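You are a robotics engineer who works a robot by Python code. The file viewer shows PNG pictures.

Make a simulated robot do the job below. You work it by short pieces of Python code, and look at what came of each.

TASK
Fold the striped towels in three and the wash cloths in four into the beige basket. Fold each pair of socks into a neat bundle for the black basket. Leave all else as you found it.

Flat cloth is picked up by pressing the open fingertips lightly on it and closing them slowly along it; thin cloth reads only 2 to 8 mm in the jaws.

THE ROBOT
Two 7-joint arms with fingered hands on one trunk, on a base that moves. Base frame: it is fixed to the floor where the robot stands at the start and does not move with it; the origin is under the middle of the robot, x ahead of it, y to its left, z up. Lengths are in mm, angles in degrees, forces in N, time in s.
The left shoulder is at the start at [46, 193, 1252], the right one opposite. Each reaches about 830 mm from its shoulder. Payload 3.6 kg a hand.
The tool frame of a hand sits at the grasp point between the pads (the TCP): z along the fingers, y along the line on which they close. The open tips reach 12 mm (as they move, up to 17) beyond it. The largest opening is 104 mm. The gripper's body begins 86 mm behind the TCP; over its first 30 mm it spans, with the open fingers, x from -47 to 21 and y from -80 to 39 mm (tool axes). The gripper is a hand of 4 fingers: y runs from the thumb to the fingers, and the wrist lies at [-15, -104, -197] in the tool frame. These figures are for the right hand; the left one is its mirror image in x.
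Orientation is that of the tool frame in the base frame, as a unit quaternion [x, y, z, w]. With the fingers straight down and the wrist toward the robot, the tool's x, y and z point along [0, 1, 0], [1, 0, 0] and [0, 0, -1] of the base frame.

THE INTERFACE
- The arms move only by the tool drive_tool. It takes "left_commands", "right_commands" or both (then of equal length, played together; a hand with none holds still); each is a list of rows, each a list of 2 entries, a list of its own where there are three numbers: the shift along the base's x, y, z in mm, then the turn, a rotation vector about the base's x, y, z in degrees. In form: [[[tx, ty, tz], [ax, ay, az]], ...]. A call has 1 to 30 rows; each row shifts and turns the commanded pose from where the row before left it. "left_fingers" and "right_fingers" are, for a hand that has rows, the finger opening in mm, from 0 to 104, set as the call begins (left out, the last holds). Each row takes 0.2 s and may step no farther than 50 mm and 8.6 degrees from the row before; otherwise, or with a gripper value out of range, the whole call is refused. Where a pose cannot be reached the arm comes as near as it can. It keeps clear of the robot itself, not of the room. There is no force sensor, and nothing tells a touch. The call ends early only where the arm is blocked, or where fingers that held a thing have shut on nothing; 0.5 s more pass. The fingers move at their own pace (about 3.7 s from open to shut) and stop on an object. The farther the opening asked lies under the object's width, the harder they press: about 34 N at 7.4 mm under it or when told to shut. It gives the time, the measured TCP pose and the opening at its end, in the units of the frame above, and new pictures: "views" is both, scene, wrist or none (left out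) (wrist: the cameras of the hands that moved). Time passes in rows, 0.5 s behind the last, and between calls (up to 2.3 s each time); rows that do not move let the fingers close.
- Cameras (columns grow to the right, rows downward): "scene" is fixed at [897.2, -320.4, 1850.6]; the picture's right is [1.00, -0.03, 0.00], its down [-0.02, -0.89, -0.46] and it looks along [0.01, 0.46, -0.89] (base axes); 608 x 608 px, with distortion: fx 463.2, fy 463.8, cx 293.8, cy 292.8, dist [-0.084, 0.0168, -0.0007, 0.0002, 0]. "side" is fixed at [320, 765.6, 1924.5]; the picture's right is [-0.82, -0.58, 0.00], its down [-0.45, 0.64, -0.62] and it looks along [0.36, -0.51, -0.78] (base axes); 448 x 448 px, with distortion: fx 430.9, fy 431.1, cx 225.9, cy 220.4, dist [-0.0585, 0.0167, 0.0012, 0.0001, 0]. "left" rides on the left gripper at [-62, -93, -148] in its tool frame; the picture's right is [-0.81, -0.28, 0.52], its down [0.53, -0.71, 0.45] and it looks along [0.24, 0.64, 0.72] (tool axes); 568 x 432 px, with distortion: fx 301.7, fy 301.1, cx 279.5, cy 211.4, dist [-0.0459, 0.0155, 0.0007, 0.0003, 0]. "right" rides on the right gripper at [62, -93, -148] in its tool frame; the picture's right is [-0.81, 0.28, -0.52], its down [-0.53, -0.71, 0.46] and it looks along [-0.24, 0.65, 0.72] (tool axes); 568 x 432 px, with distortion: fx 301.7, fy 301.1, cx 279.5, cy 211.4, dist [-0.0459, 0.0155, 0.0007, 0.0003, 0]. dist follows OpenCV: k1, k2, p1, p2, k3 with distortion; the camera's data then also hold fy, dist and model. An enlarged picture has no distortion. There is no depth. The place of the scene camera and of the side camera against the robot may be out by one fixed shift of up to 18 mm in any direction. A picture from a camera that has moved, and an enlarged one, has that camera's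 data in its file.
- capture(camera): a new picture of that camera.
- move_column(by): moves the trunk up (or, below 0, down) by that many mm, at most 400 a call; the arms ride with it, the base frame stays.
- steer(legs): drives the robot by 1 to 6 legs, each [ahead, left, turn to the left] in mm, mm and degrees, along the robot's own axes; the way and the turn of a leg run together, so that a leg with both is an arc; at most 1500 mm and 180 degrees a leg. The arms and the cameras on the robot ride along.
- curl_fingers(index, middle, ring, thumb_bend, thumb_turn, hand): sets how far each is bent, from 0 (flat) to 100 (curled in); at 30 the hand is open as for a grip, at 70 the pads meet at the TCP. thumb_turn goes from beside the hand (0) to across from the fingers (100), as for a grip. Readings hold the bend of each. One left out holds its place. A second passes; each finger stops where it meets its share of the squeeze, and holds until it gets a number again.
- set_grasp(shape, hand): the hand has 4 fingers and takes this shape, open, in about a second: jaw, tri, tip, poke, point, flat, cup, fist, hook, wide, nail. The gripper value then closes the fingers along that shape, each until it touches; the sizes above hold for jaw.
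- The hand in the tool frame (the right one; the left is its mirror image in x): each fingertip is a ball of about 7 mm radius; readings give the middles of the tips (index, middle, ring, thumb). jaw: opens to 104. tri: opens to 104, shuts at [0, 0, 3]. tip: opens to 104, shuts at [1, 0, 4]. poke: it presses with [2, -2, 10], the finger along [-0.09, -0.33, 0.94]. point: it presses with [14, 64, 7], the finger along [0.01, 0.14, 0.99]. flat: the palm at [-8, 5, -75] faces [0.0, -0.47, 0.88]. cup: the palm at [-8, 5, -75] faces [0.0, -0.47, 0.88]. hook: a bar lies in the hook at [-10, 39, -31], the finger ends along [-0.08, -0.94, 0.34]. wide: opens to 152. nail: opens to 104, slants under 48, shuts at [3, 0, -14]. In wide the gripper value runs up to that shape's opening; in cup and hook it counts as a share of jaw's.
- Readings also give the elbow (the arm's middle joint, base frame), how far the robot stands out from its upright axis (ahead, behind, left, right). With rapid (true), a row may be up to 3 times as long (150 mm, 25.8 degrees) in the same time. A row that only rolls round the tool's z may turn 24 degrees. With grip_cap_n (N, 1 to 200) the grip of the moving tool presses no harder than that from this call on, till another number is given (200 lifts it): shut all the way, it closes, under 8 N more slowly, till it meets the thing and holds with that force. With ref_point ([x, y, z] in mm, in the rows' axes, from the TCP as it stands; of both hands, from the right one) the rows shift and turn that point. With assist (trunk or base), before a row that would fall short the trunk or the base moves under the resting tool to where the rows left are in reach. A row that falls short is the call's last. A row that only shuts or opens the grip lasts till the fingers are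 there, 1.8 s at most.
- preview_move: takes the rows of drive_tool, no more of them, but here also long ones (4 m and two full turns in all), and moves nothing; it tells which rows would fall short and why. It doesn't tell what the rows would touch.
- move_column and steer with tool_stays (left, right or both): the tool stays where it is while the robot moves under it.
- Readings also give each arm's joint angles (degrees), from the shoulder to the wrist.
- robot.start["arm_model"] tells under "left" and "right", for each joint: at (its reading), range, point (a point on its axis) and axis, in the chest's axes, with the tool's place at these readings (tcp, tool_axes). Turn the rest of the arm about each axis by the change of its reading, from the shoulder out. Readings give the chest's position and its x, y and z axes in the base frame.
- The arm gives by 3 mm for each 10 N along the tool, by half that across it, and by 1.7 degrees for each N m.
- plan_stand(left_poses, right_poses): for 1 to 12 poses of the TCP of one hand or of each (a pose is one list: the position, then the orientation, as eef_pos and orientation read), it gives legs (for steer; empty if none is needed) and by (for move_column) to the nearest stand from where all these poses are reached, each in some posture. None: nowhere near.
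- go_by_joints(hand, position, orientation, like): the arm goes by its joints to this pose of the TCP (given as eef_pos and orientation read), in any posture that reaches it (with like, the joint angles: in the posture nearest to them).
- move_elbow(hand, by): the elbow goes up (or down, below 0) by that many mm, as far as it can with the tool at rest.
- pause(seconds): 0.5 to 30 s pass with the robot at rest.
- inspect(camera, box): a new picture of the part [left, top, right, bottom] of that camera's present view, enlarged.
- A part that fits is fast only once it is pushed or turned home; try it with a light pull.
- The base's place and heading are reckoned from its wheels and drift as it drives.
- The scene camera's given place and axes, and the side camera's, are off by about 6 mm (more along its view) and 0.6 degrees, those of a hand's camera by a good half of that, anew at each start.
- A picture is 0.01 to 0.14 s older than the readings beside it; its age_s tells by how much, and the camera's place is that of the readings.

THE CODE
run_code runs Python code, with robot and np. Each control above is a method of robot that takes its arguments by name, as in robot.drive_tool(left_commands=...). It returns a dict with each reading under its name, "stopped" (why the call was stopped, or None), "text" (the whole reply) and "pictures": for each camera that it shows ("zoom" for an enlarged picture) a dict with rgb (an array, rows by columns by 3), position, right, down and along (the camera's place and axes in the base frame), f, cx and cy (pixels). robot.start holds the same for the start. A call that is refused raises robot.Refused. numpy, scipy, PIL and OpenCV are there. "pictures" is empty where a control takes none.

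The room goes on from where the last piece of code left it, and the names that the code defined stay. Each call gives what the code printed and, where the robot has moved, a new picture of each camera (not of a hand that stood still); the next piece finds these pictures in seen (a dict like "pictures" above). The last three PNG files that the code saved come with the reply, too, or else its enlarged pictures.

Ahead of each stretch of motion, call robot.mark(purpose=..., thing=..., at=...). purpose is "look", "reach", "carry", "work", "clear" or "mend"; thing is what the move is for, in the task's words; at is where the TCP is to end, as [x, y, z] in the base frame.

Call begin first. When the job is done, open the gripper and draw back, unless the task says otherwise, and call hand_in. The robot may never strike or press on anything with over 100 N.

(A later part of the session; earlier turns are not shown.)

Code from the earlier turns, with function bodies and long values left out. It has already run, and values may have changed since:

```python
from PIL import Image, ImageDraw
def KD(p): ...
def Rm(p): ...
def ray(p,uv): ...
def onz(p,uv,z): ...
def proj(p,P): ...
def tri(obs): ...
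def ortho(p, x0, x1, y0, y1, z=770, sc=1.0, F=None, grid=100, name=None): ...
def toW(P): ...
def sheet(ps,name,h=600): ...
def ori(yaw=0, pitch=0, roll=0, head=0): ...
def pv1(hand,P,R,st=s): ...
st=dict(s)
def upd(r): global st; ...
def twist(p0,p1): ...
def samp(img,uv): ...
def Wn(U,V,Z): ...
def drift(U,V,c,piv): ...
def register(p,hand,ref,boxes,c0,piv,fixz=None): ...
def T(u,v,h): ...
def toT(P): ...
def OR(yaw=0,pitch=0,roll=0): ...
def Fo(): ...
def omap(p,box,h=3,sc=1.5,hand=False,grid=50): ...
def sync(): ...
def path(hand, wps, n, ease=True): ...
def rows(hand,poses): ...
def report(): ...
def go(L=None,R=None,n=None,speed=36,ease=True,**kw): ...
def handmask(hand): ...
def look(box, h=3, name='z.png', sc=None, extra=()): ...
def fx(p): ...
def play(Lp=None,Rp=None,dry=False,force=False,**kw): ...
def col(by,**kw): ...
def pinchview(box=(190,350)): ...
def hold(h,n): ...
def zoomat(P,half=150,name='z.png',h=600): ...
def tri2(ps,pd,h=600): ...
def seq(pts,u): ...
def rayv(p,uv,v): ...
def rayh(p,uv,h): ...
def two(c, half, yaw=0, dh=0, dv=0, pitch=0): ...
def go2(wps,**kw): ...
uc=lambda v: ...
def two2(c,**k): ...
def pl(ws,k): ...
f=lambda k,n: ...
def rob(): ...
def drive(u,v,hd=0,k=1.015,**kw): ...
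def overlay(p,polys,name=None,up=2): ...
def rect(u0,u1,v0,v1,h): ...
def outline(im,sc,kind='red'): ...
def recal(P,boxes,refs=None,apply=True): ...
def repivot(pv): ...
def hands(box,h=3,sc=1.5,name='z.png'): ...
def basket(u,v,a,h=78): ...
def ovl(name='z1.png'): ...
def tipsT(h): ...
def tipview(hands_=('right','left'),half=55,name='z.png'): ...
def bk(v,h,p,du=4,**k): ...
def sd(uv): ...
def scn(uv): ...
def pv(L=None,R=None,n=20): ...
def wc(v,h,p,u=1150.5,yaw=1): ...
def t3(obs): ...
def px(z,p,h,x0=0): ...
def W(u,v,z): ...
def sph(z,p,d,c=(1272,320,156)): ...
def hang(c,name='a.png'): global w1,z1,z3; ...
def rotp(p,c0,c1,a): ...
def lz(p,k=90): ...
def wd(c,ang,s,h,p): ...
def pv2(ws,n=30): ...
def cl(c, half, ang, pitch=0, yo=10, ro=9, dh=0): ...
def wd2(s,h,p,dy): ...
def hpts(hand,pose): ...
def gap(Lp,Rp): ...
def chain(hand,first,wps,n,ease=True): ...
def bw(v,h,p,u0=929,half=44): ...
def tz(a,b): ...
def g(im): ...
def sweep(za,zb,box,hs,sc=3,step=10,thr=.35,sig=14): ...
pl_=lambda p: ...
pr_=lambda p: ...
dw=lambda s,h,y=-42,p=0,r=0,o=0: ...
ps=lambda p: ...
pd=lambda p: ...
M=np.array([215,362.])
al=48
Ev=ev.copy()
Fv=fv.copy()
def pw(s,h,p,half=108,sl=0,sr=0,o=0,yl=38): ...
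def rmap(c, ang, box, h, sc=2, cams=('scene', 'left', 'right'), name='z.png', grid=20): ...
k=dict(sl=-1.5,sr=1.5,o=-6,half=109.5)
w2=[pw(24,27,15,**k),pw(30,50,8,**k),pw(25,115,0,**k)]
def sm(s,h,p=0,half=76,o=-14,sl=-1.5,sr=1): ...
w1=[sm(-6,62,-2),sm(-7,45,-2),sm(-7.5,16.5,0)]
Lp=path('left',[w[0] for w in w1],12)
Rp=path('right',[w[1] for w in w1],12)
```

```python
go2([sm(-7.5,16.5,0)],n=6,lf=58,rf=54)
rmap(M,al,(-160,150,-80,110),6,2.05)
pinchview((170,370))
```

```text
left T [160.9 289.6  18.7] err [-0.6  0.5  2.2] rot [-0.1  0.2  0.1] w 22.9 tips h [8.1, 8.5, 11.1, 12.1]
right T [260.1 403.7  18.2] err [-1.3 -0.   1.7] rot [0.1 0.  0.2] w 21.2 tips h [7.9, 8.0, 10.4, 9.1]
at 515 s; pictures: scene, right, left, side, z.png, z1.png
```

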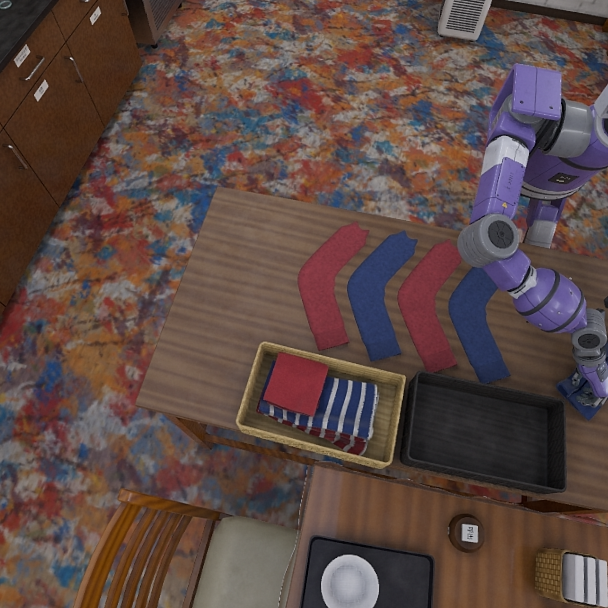

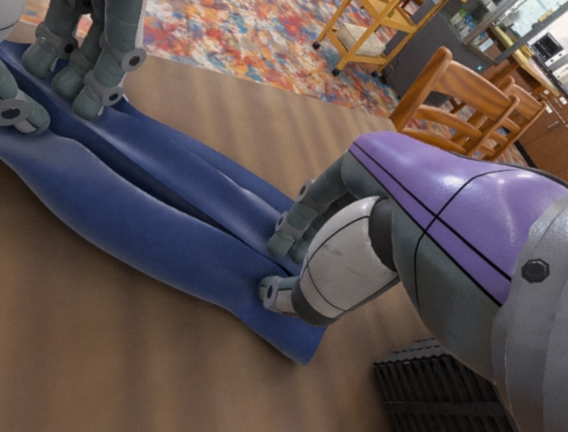

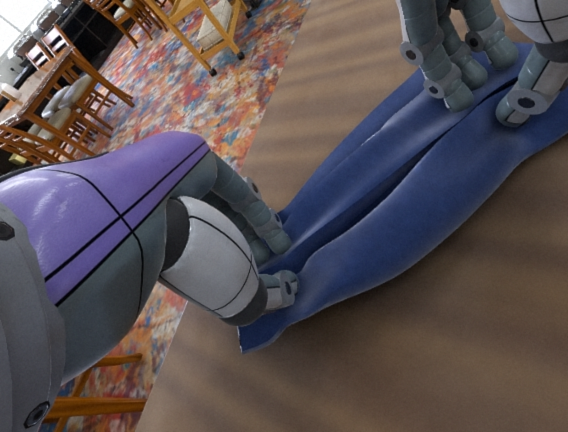

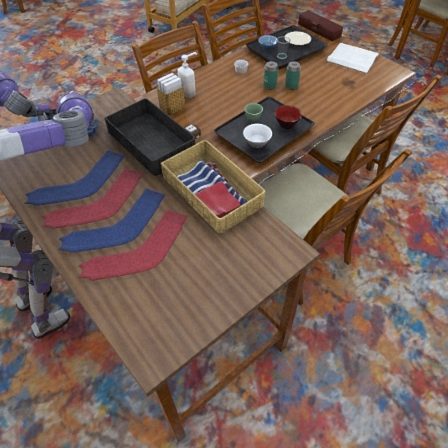

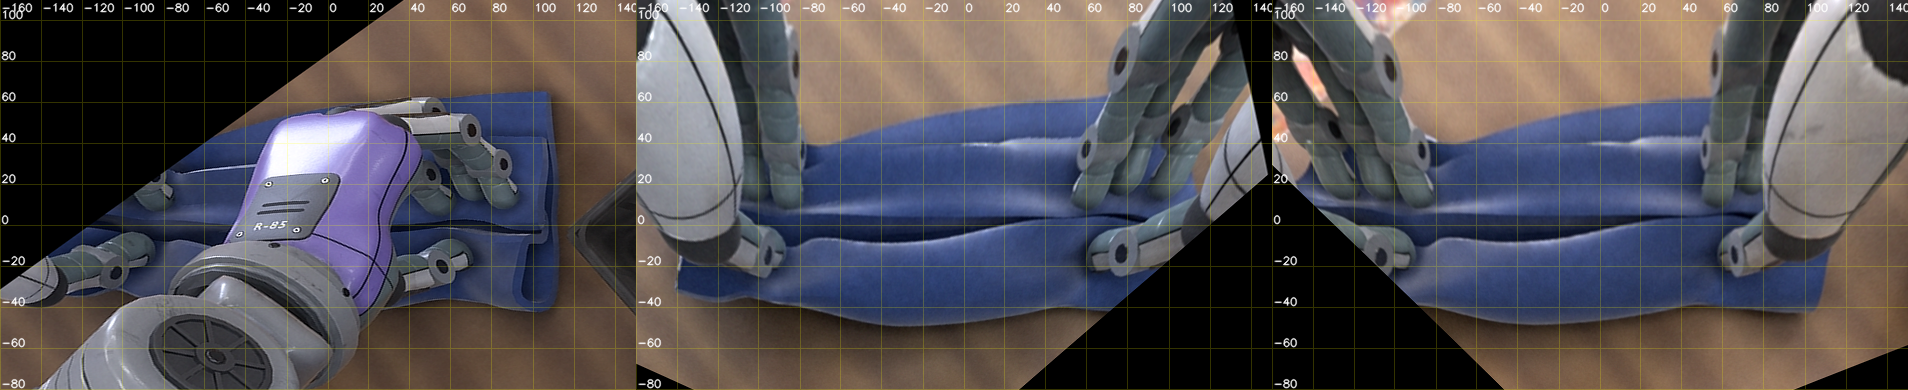

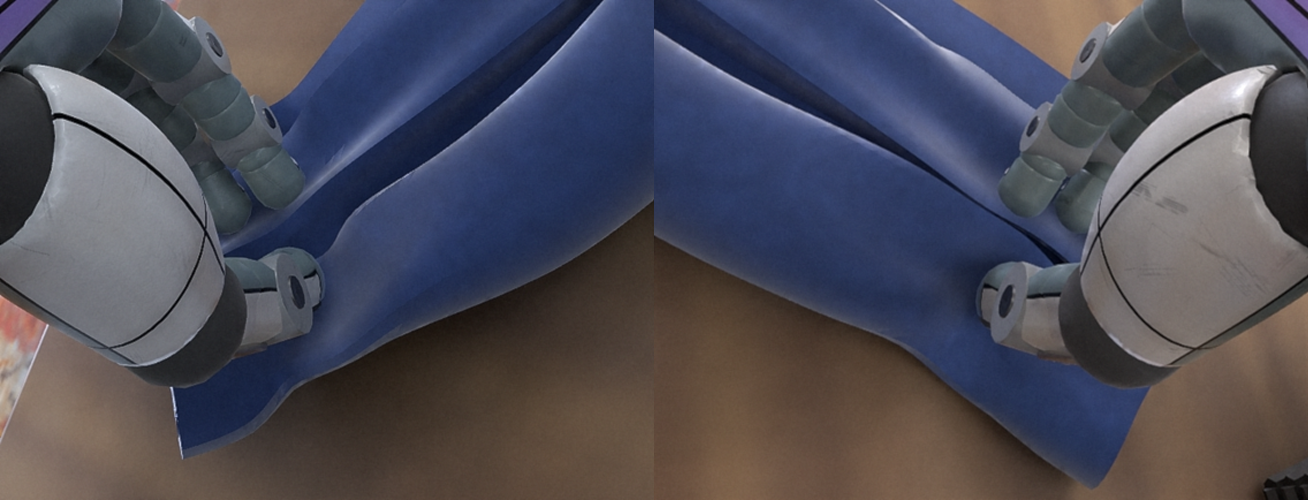

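```python
print(st['text'][:1500])
r=upd(robot.pause(seconds=0.5));report();print(st['left_bend'],st['right_bend'])
rmap(M,al,(-160,150,-80,110),6,2.05)
pinchview((170,370))
```

```text
t: 514.9
left_eef_pos: [1742.7, 88.3, 799.7]
left_orientation: [0.968, 0.25, -0.002, 0.0]
left_grip_width: 22.9
left_shape: jaw
left_bend: [63.0, 61.0, 64.0, 64.0, 100.0]
left_fingertips: [[-6.6, 16.9, 3.6], [11.0, 19.5, 3.1], [26.9, 14.7, 0.5], [-0.5, -8.9, -0.4]]
left_joint angles: [93.7, 54.8, -95.2, 132.1, 28.9, -99.9, 119.9]
left_elbow: [1989.0, 207.1, 1055.0]
right_eef_pos: [1623.4, -4.6, 799.2]
right_orientation: [0.933, 0.359, 0.0, -0.001]
right_grip_width: 21.2
right_shape: jaw
right_bend: [66.0, 60.0, 65.0, 64.0, 100.0]
right_fingertips: [[6.5, 13.5, 3.3], [-10.9, 19.6, 3.2], [-27.1, 13.5, 0.8], [0.6, -12.1, 2.1]]
right_joint angles: [110.6, 12.8, -105.5, 84.4, 62.3, -38.6, 33.3]
right_elbow: [1312.0, 211.0, 1090.0]
left joints allow a turn about the tool's z of: [80.0, -50.0]
right joints allow a turn about the tool's z of: [80.0, -10.0]
trunk travel left (down, up): [-381.0, 155.0]
robot x, y, heading: [1615.0, 542.3, -100.7]
stands out: [590.0, 260.0, 500.0, 300.0]
chest position: [1603.3, 483.8, 1156.8]
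chest axes: [[-0.1639, -0.853, -0.4955], [0.982, -0.1888, 0.0001], [-0.0937, -0.4866, 0.8686]]
left T [161.  289.6  19. ] err [-0.5  0.5  2.5] rot [-0.1  0.2  0.1] w 21.5 tips h [7.8, 8.8, 12.2, 10.9]
right T [259.9 403.6  18.4] err [-1.4 -0.2  1.9] rot [0.1 0.  0.2] w 18.8 tips h [8.4, 7.7, 11.5, 8.4]
[62.0, 61.0, 65.0, 64.0, 100.0] [65.0, 61.0, 66.0, 64.0, 100.0]
at 516 s; pictures: scene, side, z.png, z1.png
```

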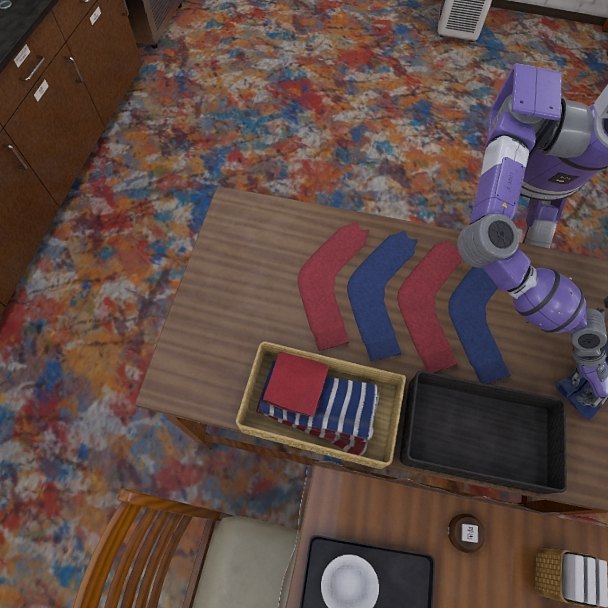

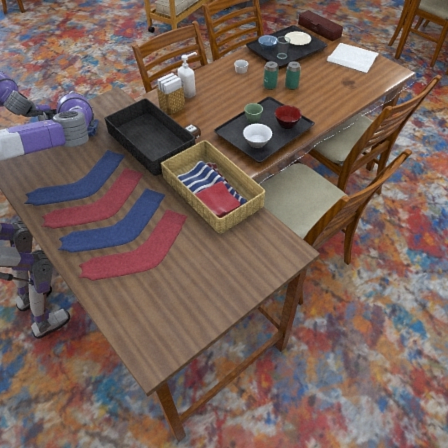

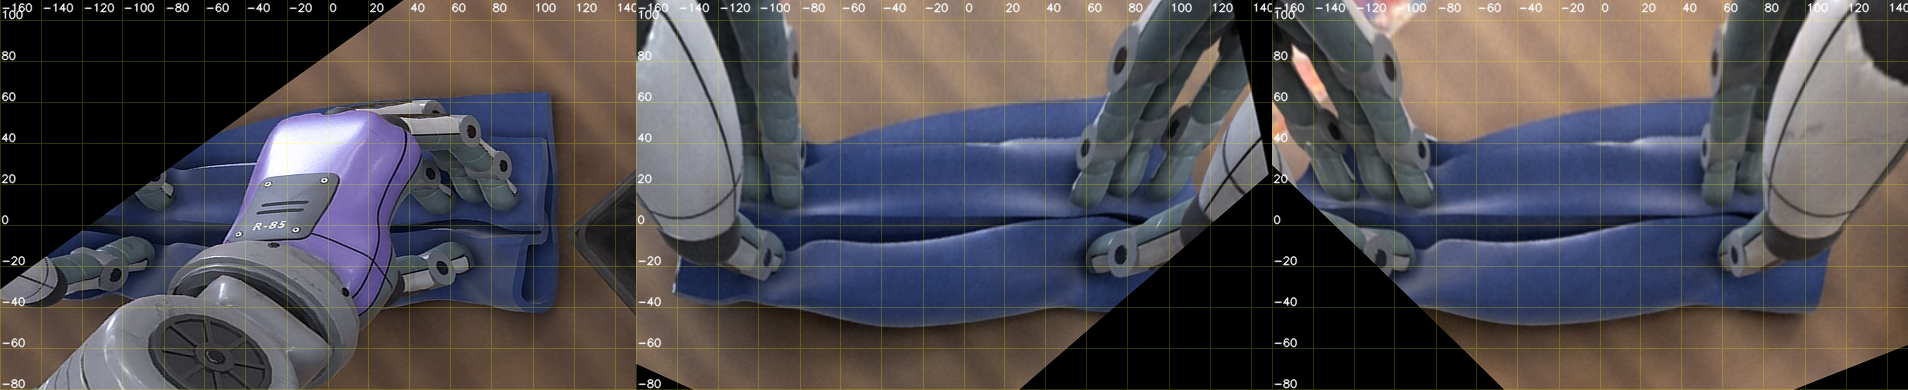

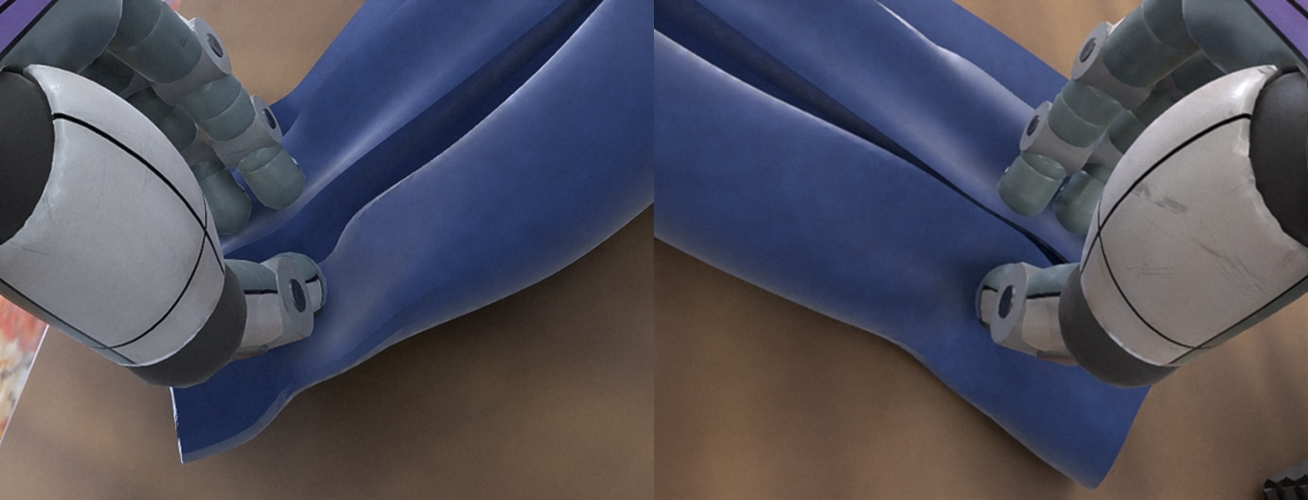

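```python
go2([sm(-7.5,20.5,0)],n=9,ease=False,lf=66,rf=66)
rmap(M,al,(-160,150,-80,110),6,2.05)
pinchview((170,370))
```

```text
left T [160.7 288.7  21.1] err [-0.7 -0.4  0.6] rot [-0.   0.1  0.1] w 25.2 tips h [10.1, 10.0, 13.8, 11.0]
right T [260.  403.5  20.6] err [-1.3 -0.2  0.1] rot [0.2 0.1 0.2] w 37.1 tips h [11.1, 11.2, 13.3, 11.9]
at 518 s; pictures: scene, right, left, side, z.png, z1.png
```

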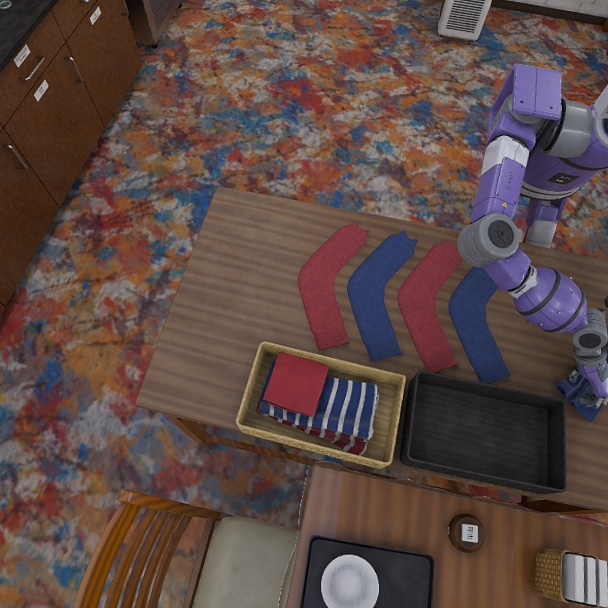

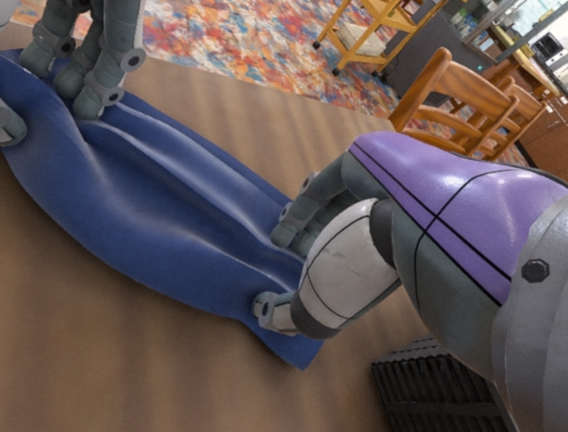

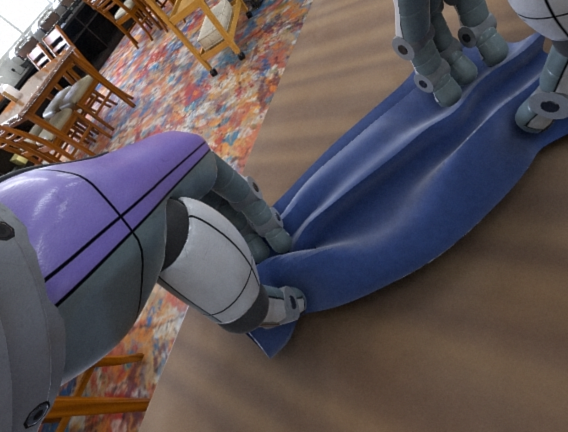

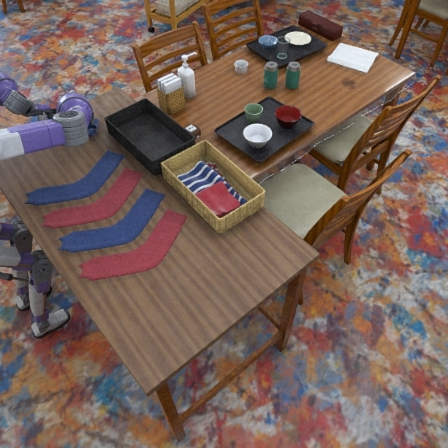

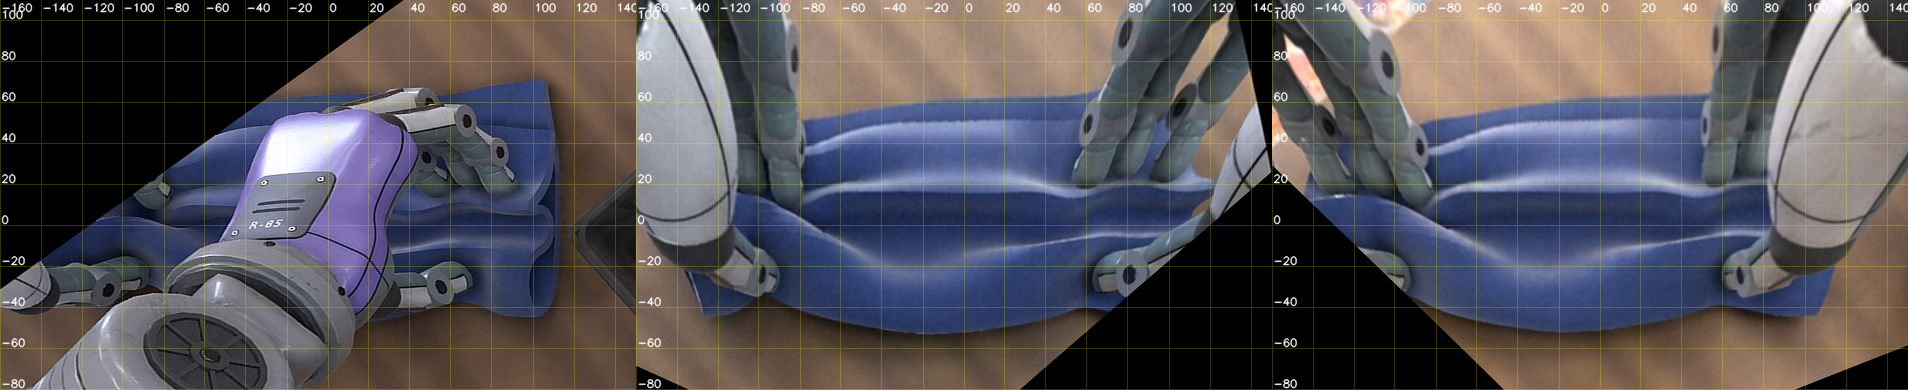

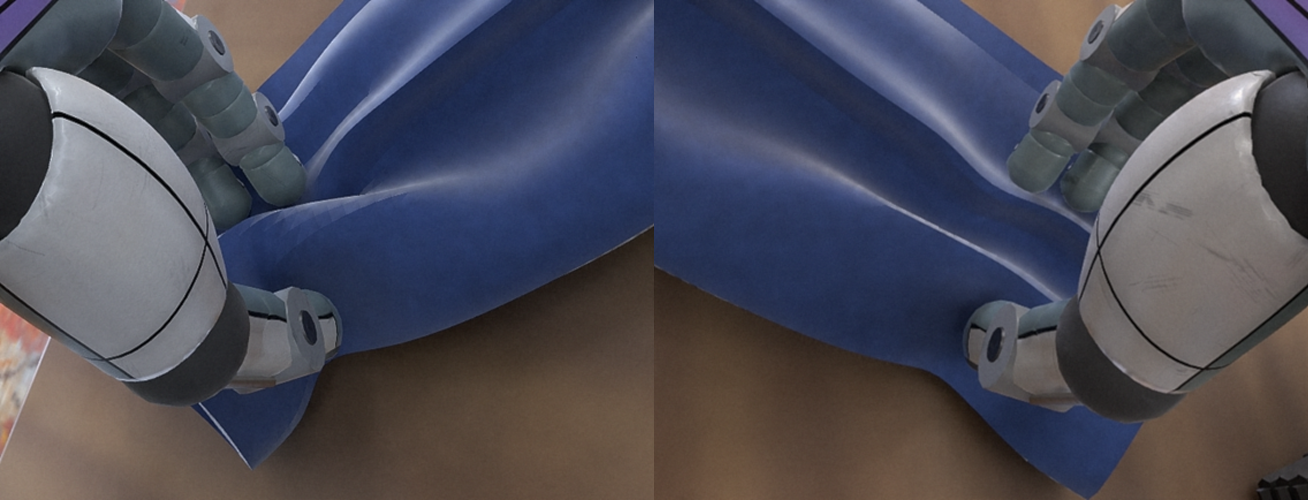

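```python
go2([sm(-7.5,30,0),sm(-5,60,0,half=80),sm(10,115,0,half=95)],n=9,lf=44,rf=44)
rmap(M,al,(-160,150,-80,110),6,2.05)
zoomat((290,440,10),70,'z1.png')
```

```text
left T [134.7 286.4 114.7] err [-1.  -0.3 -0.3] rot [0.  0.  0.1] w 42.3 tips h [103.5, 103.8, 107.6, 104.1]
right T [260.  429.  115.3] err [-1.  -0.5  0.3] rot [0.3 0.1 0.2] w 42.6 tips h [104.1, 104.0, 107.1, 105.9]
at 521 s; pictures: scene, right, left, side, z.png, z1.png
```

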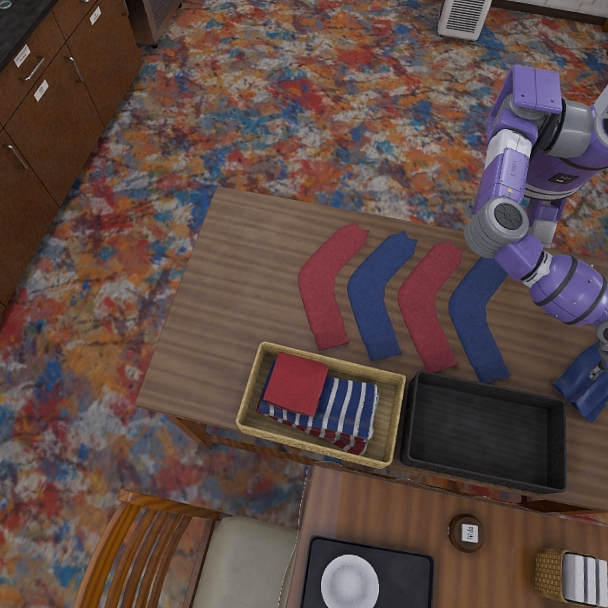

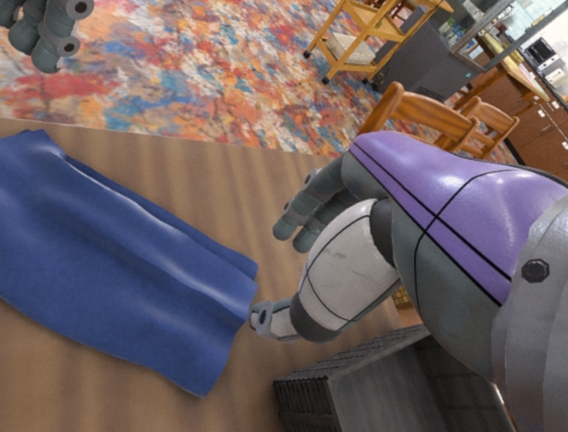

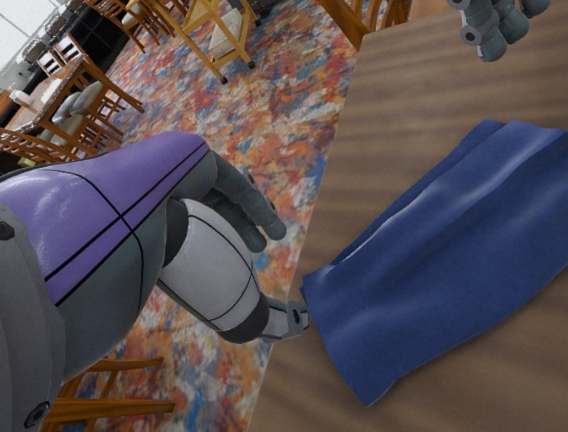

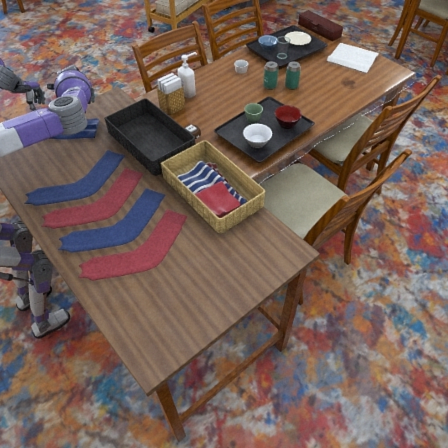

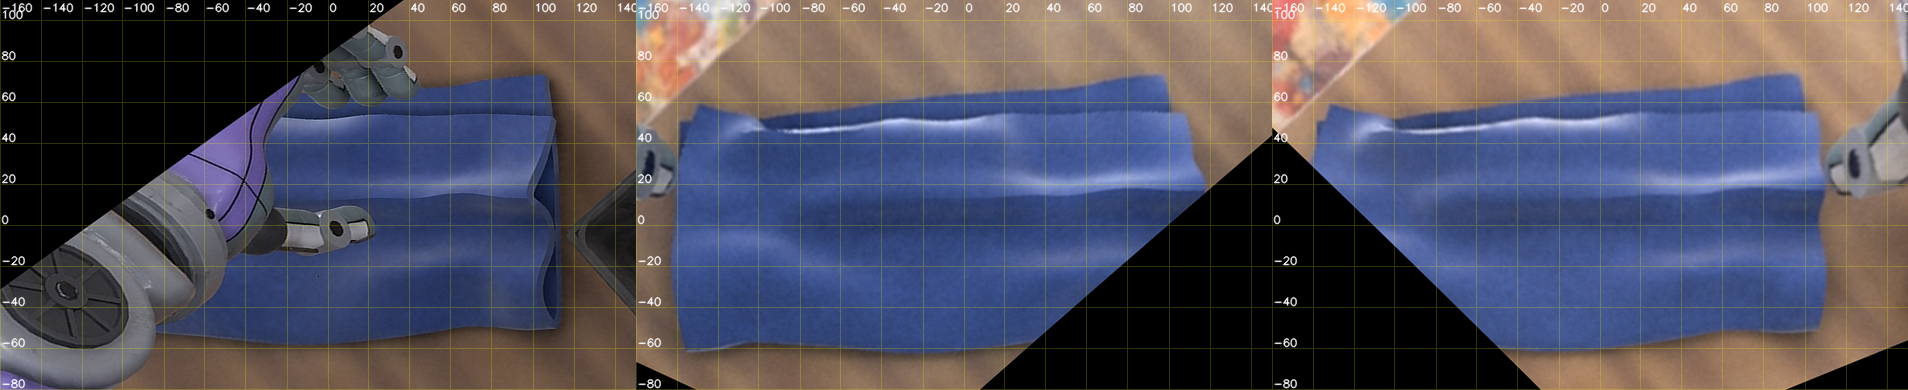

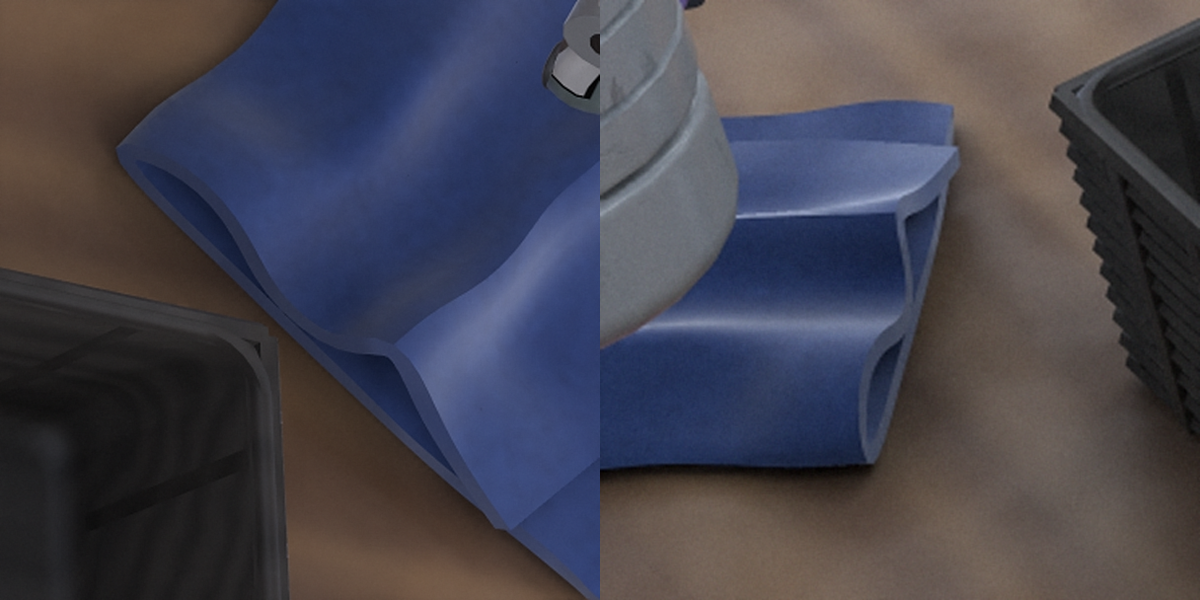

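```python
cb=tuple(M-15*Ev+2.5*Fv);print(cb)
def mid(c,h,half,ang,yo,ro,p=0): return cl(tuple(c)+(h,),half,ang,p,yo,ro)
w1=[mid(cb,105,88,15,4,3),mid(cb,80,60,-25,10,10),mid(cb,45,43,-39,10,10,2),mid(cb,15.4,42,-39,10,10,2)]
Lp=path('left',[w[0] for w in w1],22);Rp=path('right',[w[1] for w in w1],22);print(gap(Lp,Rp));play(Lp,Rp,dry=True)
```

```text
(np.float64(203.10517884092363), np.float64(352.5256541337362))
[42, 42, 42, 42, 43, 44, 46, 48, 50, 52, 51, 49, 47, 44, 41, 35, 24, 13, 8, 8, 7, 7]
every row is in reach
at 521 s; pictures: scene, side
```

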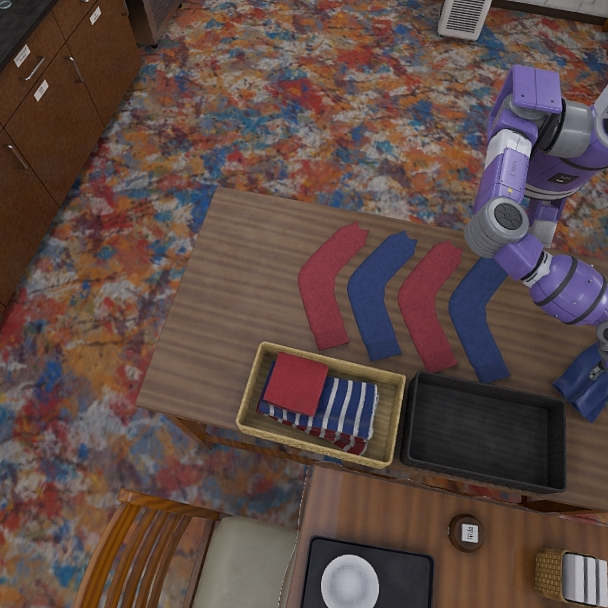

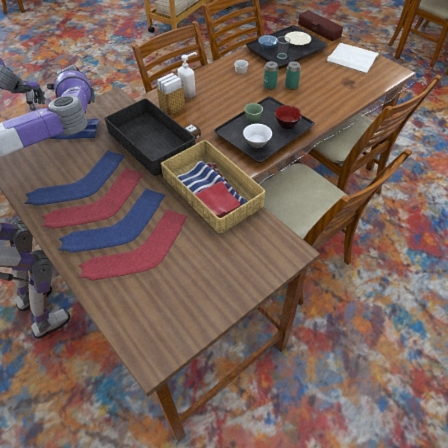

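```python
cb=tuple(M-15*Ev-2*Fv)
w1=[mid(cb,105,88,15,4,3),mid(cb,82,60,-25,10,10),mid(cb,52,43,-39,10,10,2)]
Lp=path('left',[w[0] for w in w1],17);Rp=path('right',[w[1] for w in w1],17);print(gap(Lp,Rp))
robot.mark(purpose='reach',thing='cross mid-line of the blue wash cloth',at=T(*cb,15).tolist())
play(Lp,Rp,lf=58,rf=58)
rmap(cb,-39,(-90,90,-140,140),5,2.6)
```

```text
[42, 42, 42, 43, 44, 47, 49, 52, 52, 49, 47, 43, 40, 32, 23, 15, 9]
left T [172.3 376.8  52.2] err [-0.7  0.2  0.2] rot [-0.2  0.2  0.2] w 56.0 tips h [44.3, 41.3, 42.6, 40.9]
right T [238.4 322.7  52.4] err [-1.4  0.3  0.4] rot [-0.1 -0.2  0.3] w 56.3 tips h [44.1, 40.7, 41.7, 40.8]
at 524 s; pictures: scene, right, left, side, z.png
```

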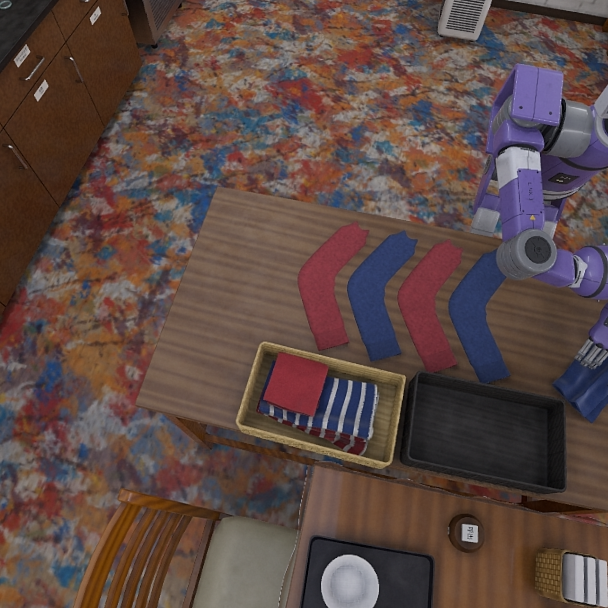

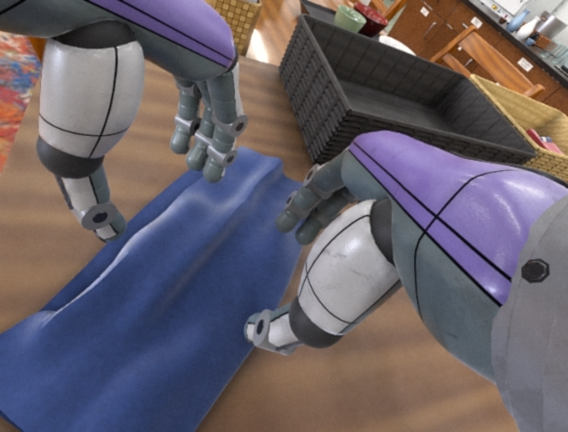

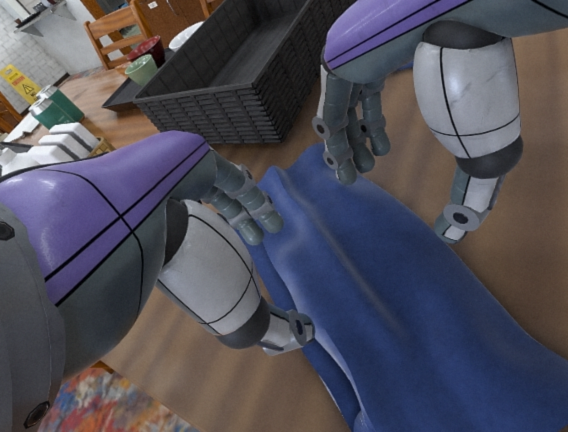

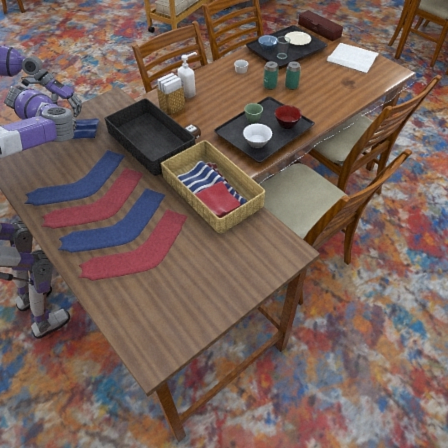

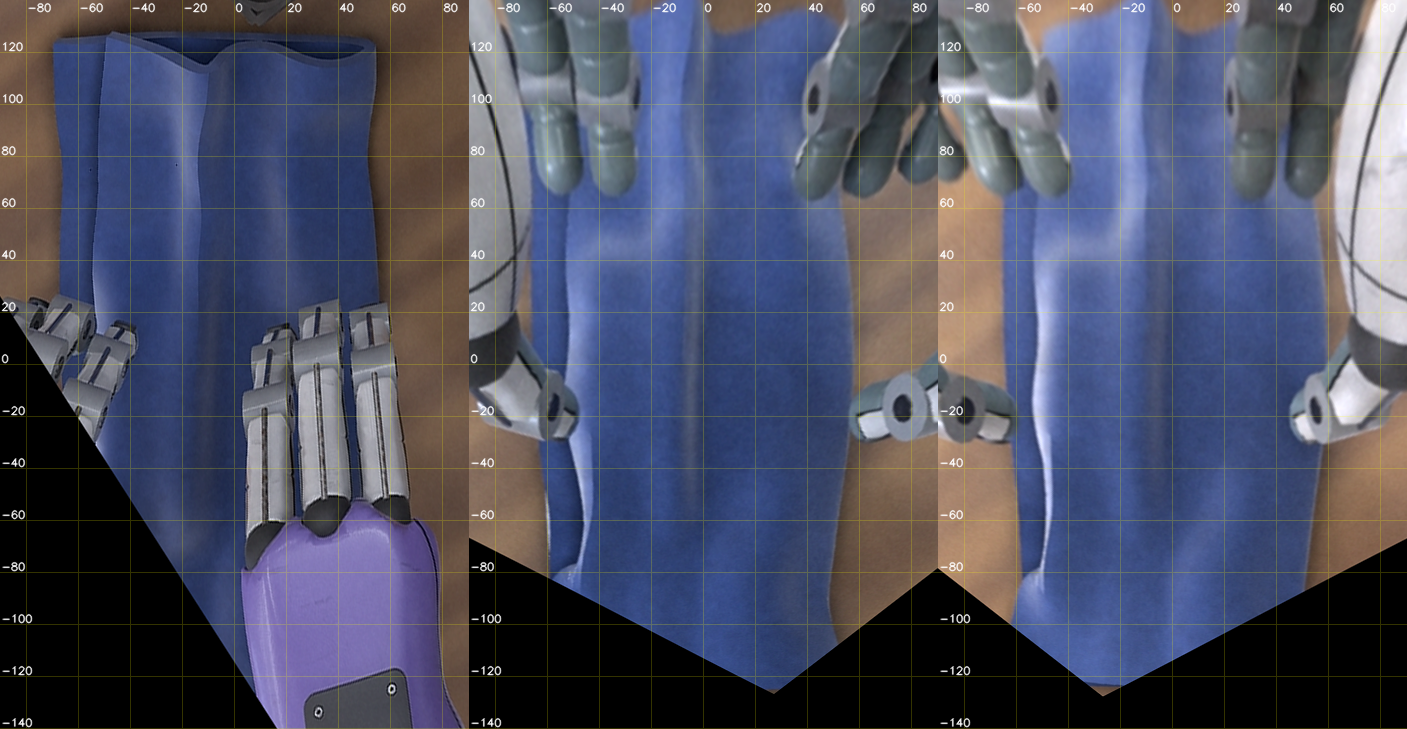

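```python
cb=tuple(np.array(cb)+1.0*Ev-1.0*Fv)
go2([mid(cb,15.4,42,-39,10,10,2)],n=5)
robot.mark(purpose='work',thing='pinch the blue wash cloth along its cross mid-line',at=T(*cb,15).tolist())
go2([mid(cb,14.7,42,-39,10,10,2)],n=12,lf=0,rf=0)
for h in ('left','right'):
    t=tipsT(h);print(h,np.linalg.norm(t[0]-t[3]).round(1),np.linalg.norm(t[1]-t[3]).round(1))
rmap(cb,-39,(-90,90,-140,140),5,2.6);pinchview()
```

```text
left T [174.3 375.9  17. ] err [-0.9 -0.2  1.6] rot [-0.2  0.2  0.2] w 56.0 tips h [9.1, 6.1, 7.4, 5.7]
right T [239.2 322.9  16.9] err [-1.3 -0.3  1.5] rot [-0.1 -0.2  0.3] w 56.5 tips h [8.6, 5.2, 6.2, 5.3]
left T [175.6 376.3  18. ] err [0.3 0.3 3.3] rot [-0.3  0.4  0.2] w 0.0 tips h [7.6, 4.4, 4.7, 6.8]
right T [239.3 323.2  18.2] err [-1.2  0.   3.5] rot [-0.2 -0.2  0.3] w 0.0 tips h [7.4, 4.8, 5.3, 7.4]
left 21.2 23.1
right 16.8 21.5
at 531 s; pictures: scene, right, left, side, z.png, z1.png
```

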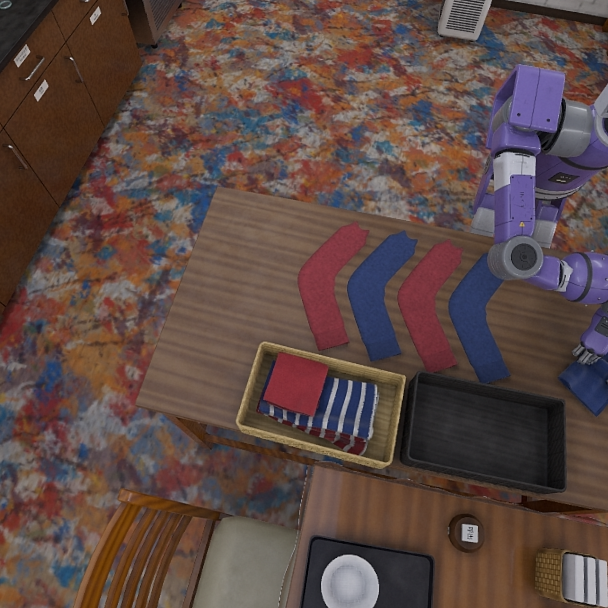

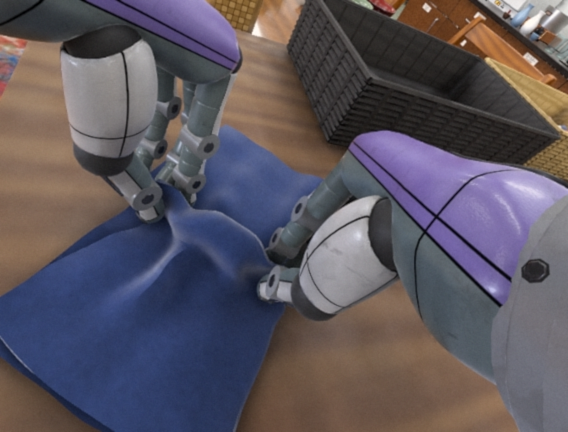

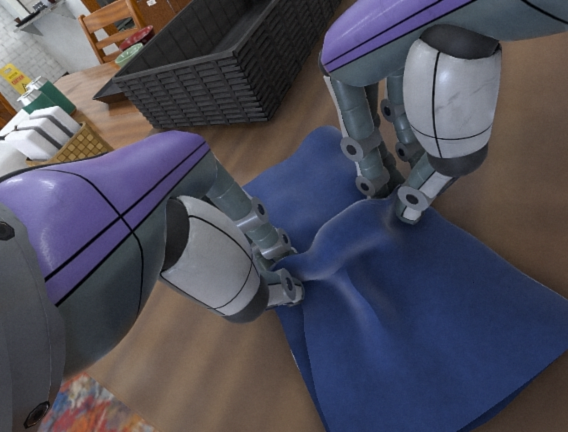

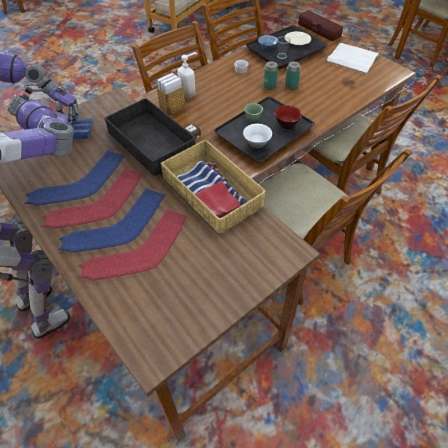

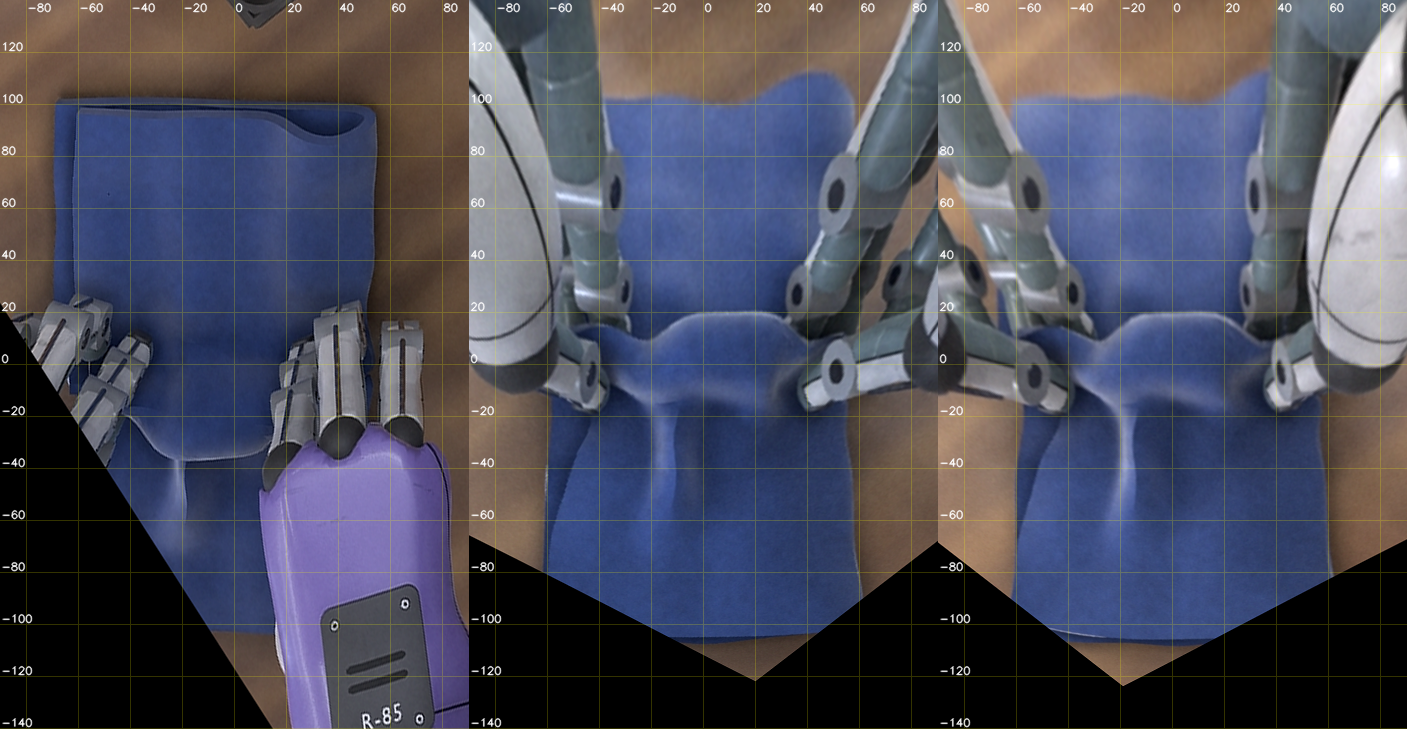

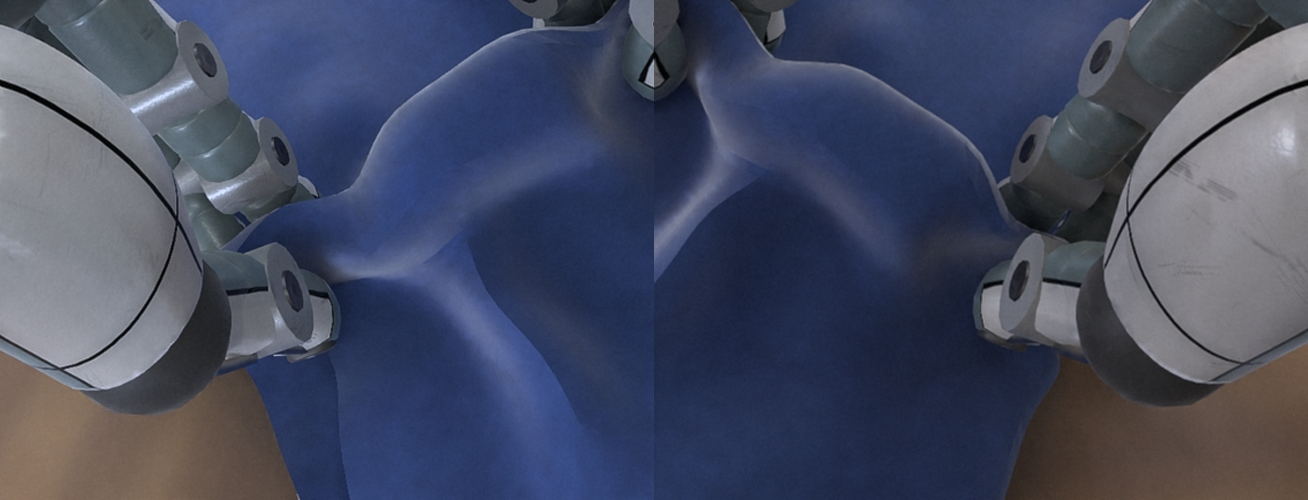

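```python
c0=np.array(cb)
ws=[cl(cb+(45,),45,-39,2,10,10),cl((c0[0]+4,c0[1]+4,130),46,-35,2,10,10),cl((c0[0]+110,c0[1]+55,210),46,-2.7,6,10,10)]
Lp=path('left',[w[0] for w in ws],17);Rp=path('right',[w[1] for w in ws],17);print(gap(Lp,Rp))
robot.mark(purpose='carry',thing='blue wash cloth, folded in four',at=T(c0[0]+110,c0[1]+55,210).tolist())
play(Lp,Rp)
zoomat((c0[0]+110,c0[1]+55,150),130,'z.png')
sheet([robot.capture(camera=h)['pictures'][h] for h in ('left','right')],'z1.png',h=600)
```

```text
[9, 11, 13, 14, 15, 16, 16, 21, 23, 23, 22, 21, 20, 19, 19, 18, 19]
left T [272.7 407.1 210.6] err [0.8 0.3 0.6] rot [-0.1  0.1 -0.2] w 0.0 tips h [200.5, 196.4, 197.2, 199.0]
right T [361.7 401.4 211.1] err [-2.1 -1.   1.1] rot [-0.3 -0.4  0.3] w 0.0 tips h [200.9, 198.2, 198.1, 199.6]
at 536 s; pictures: scene, right, left, side, z.png, z1.png
```

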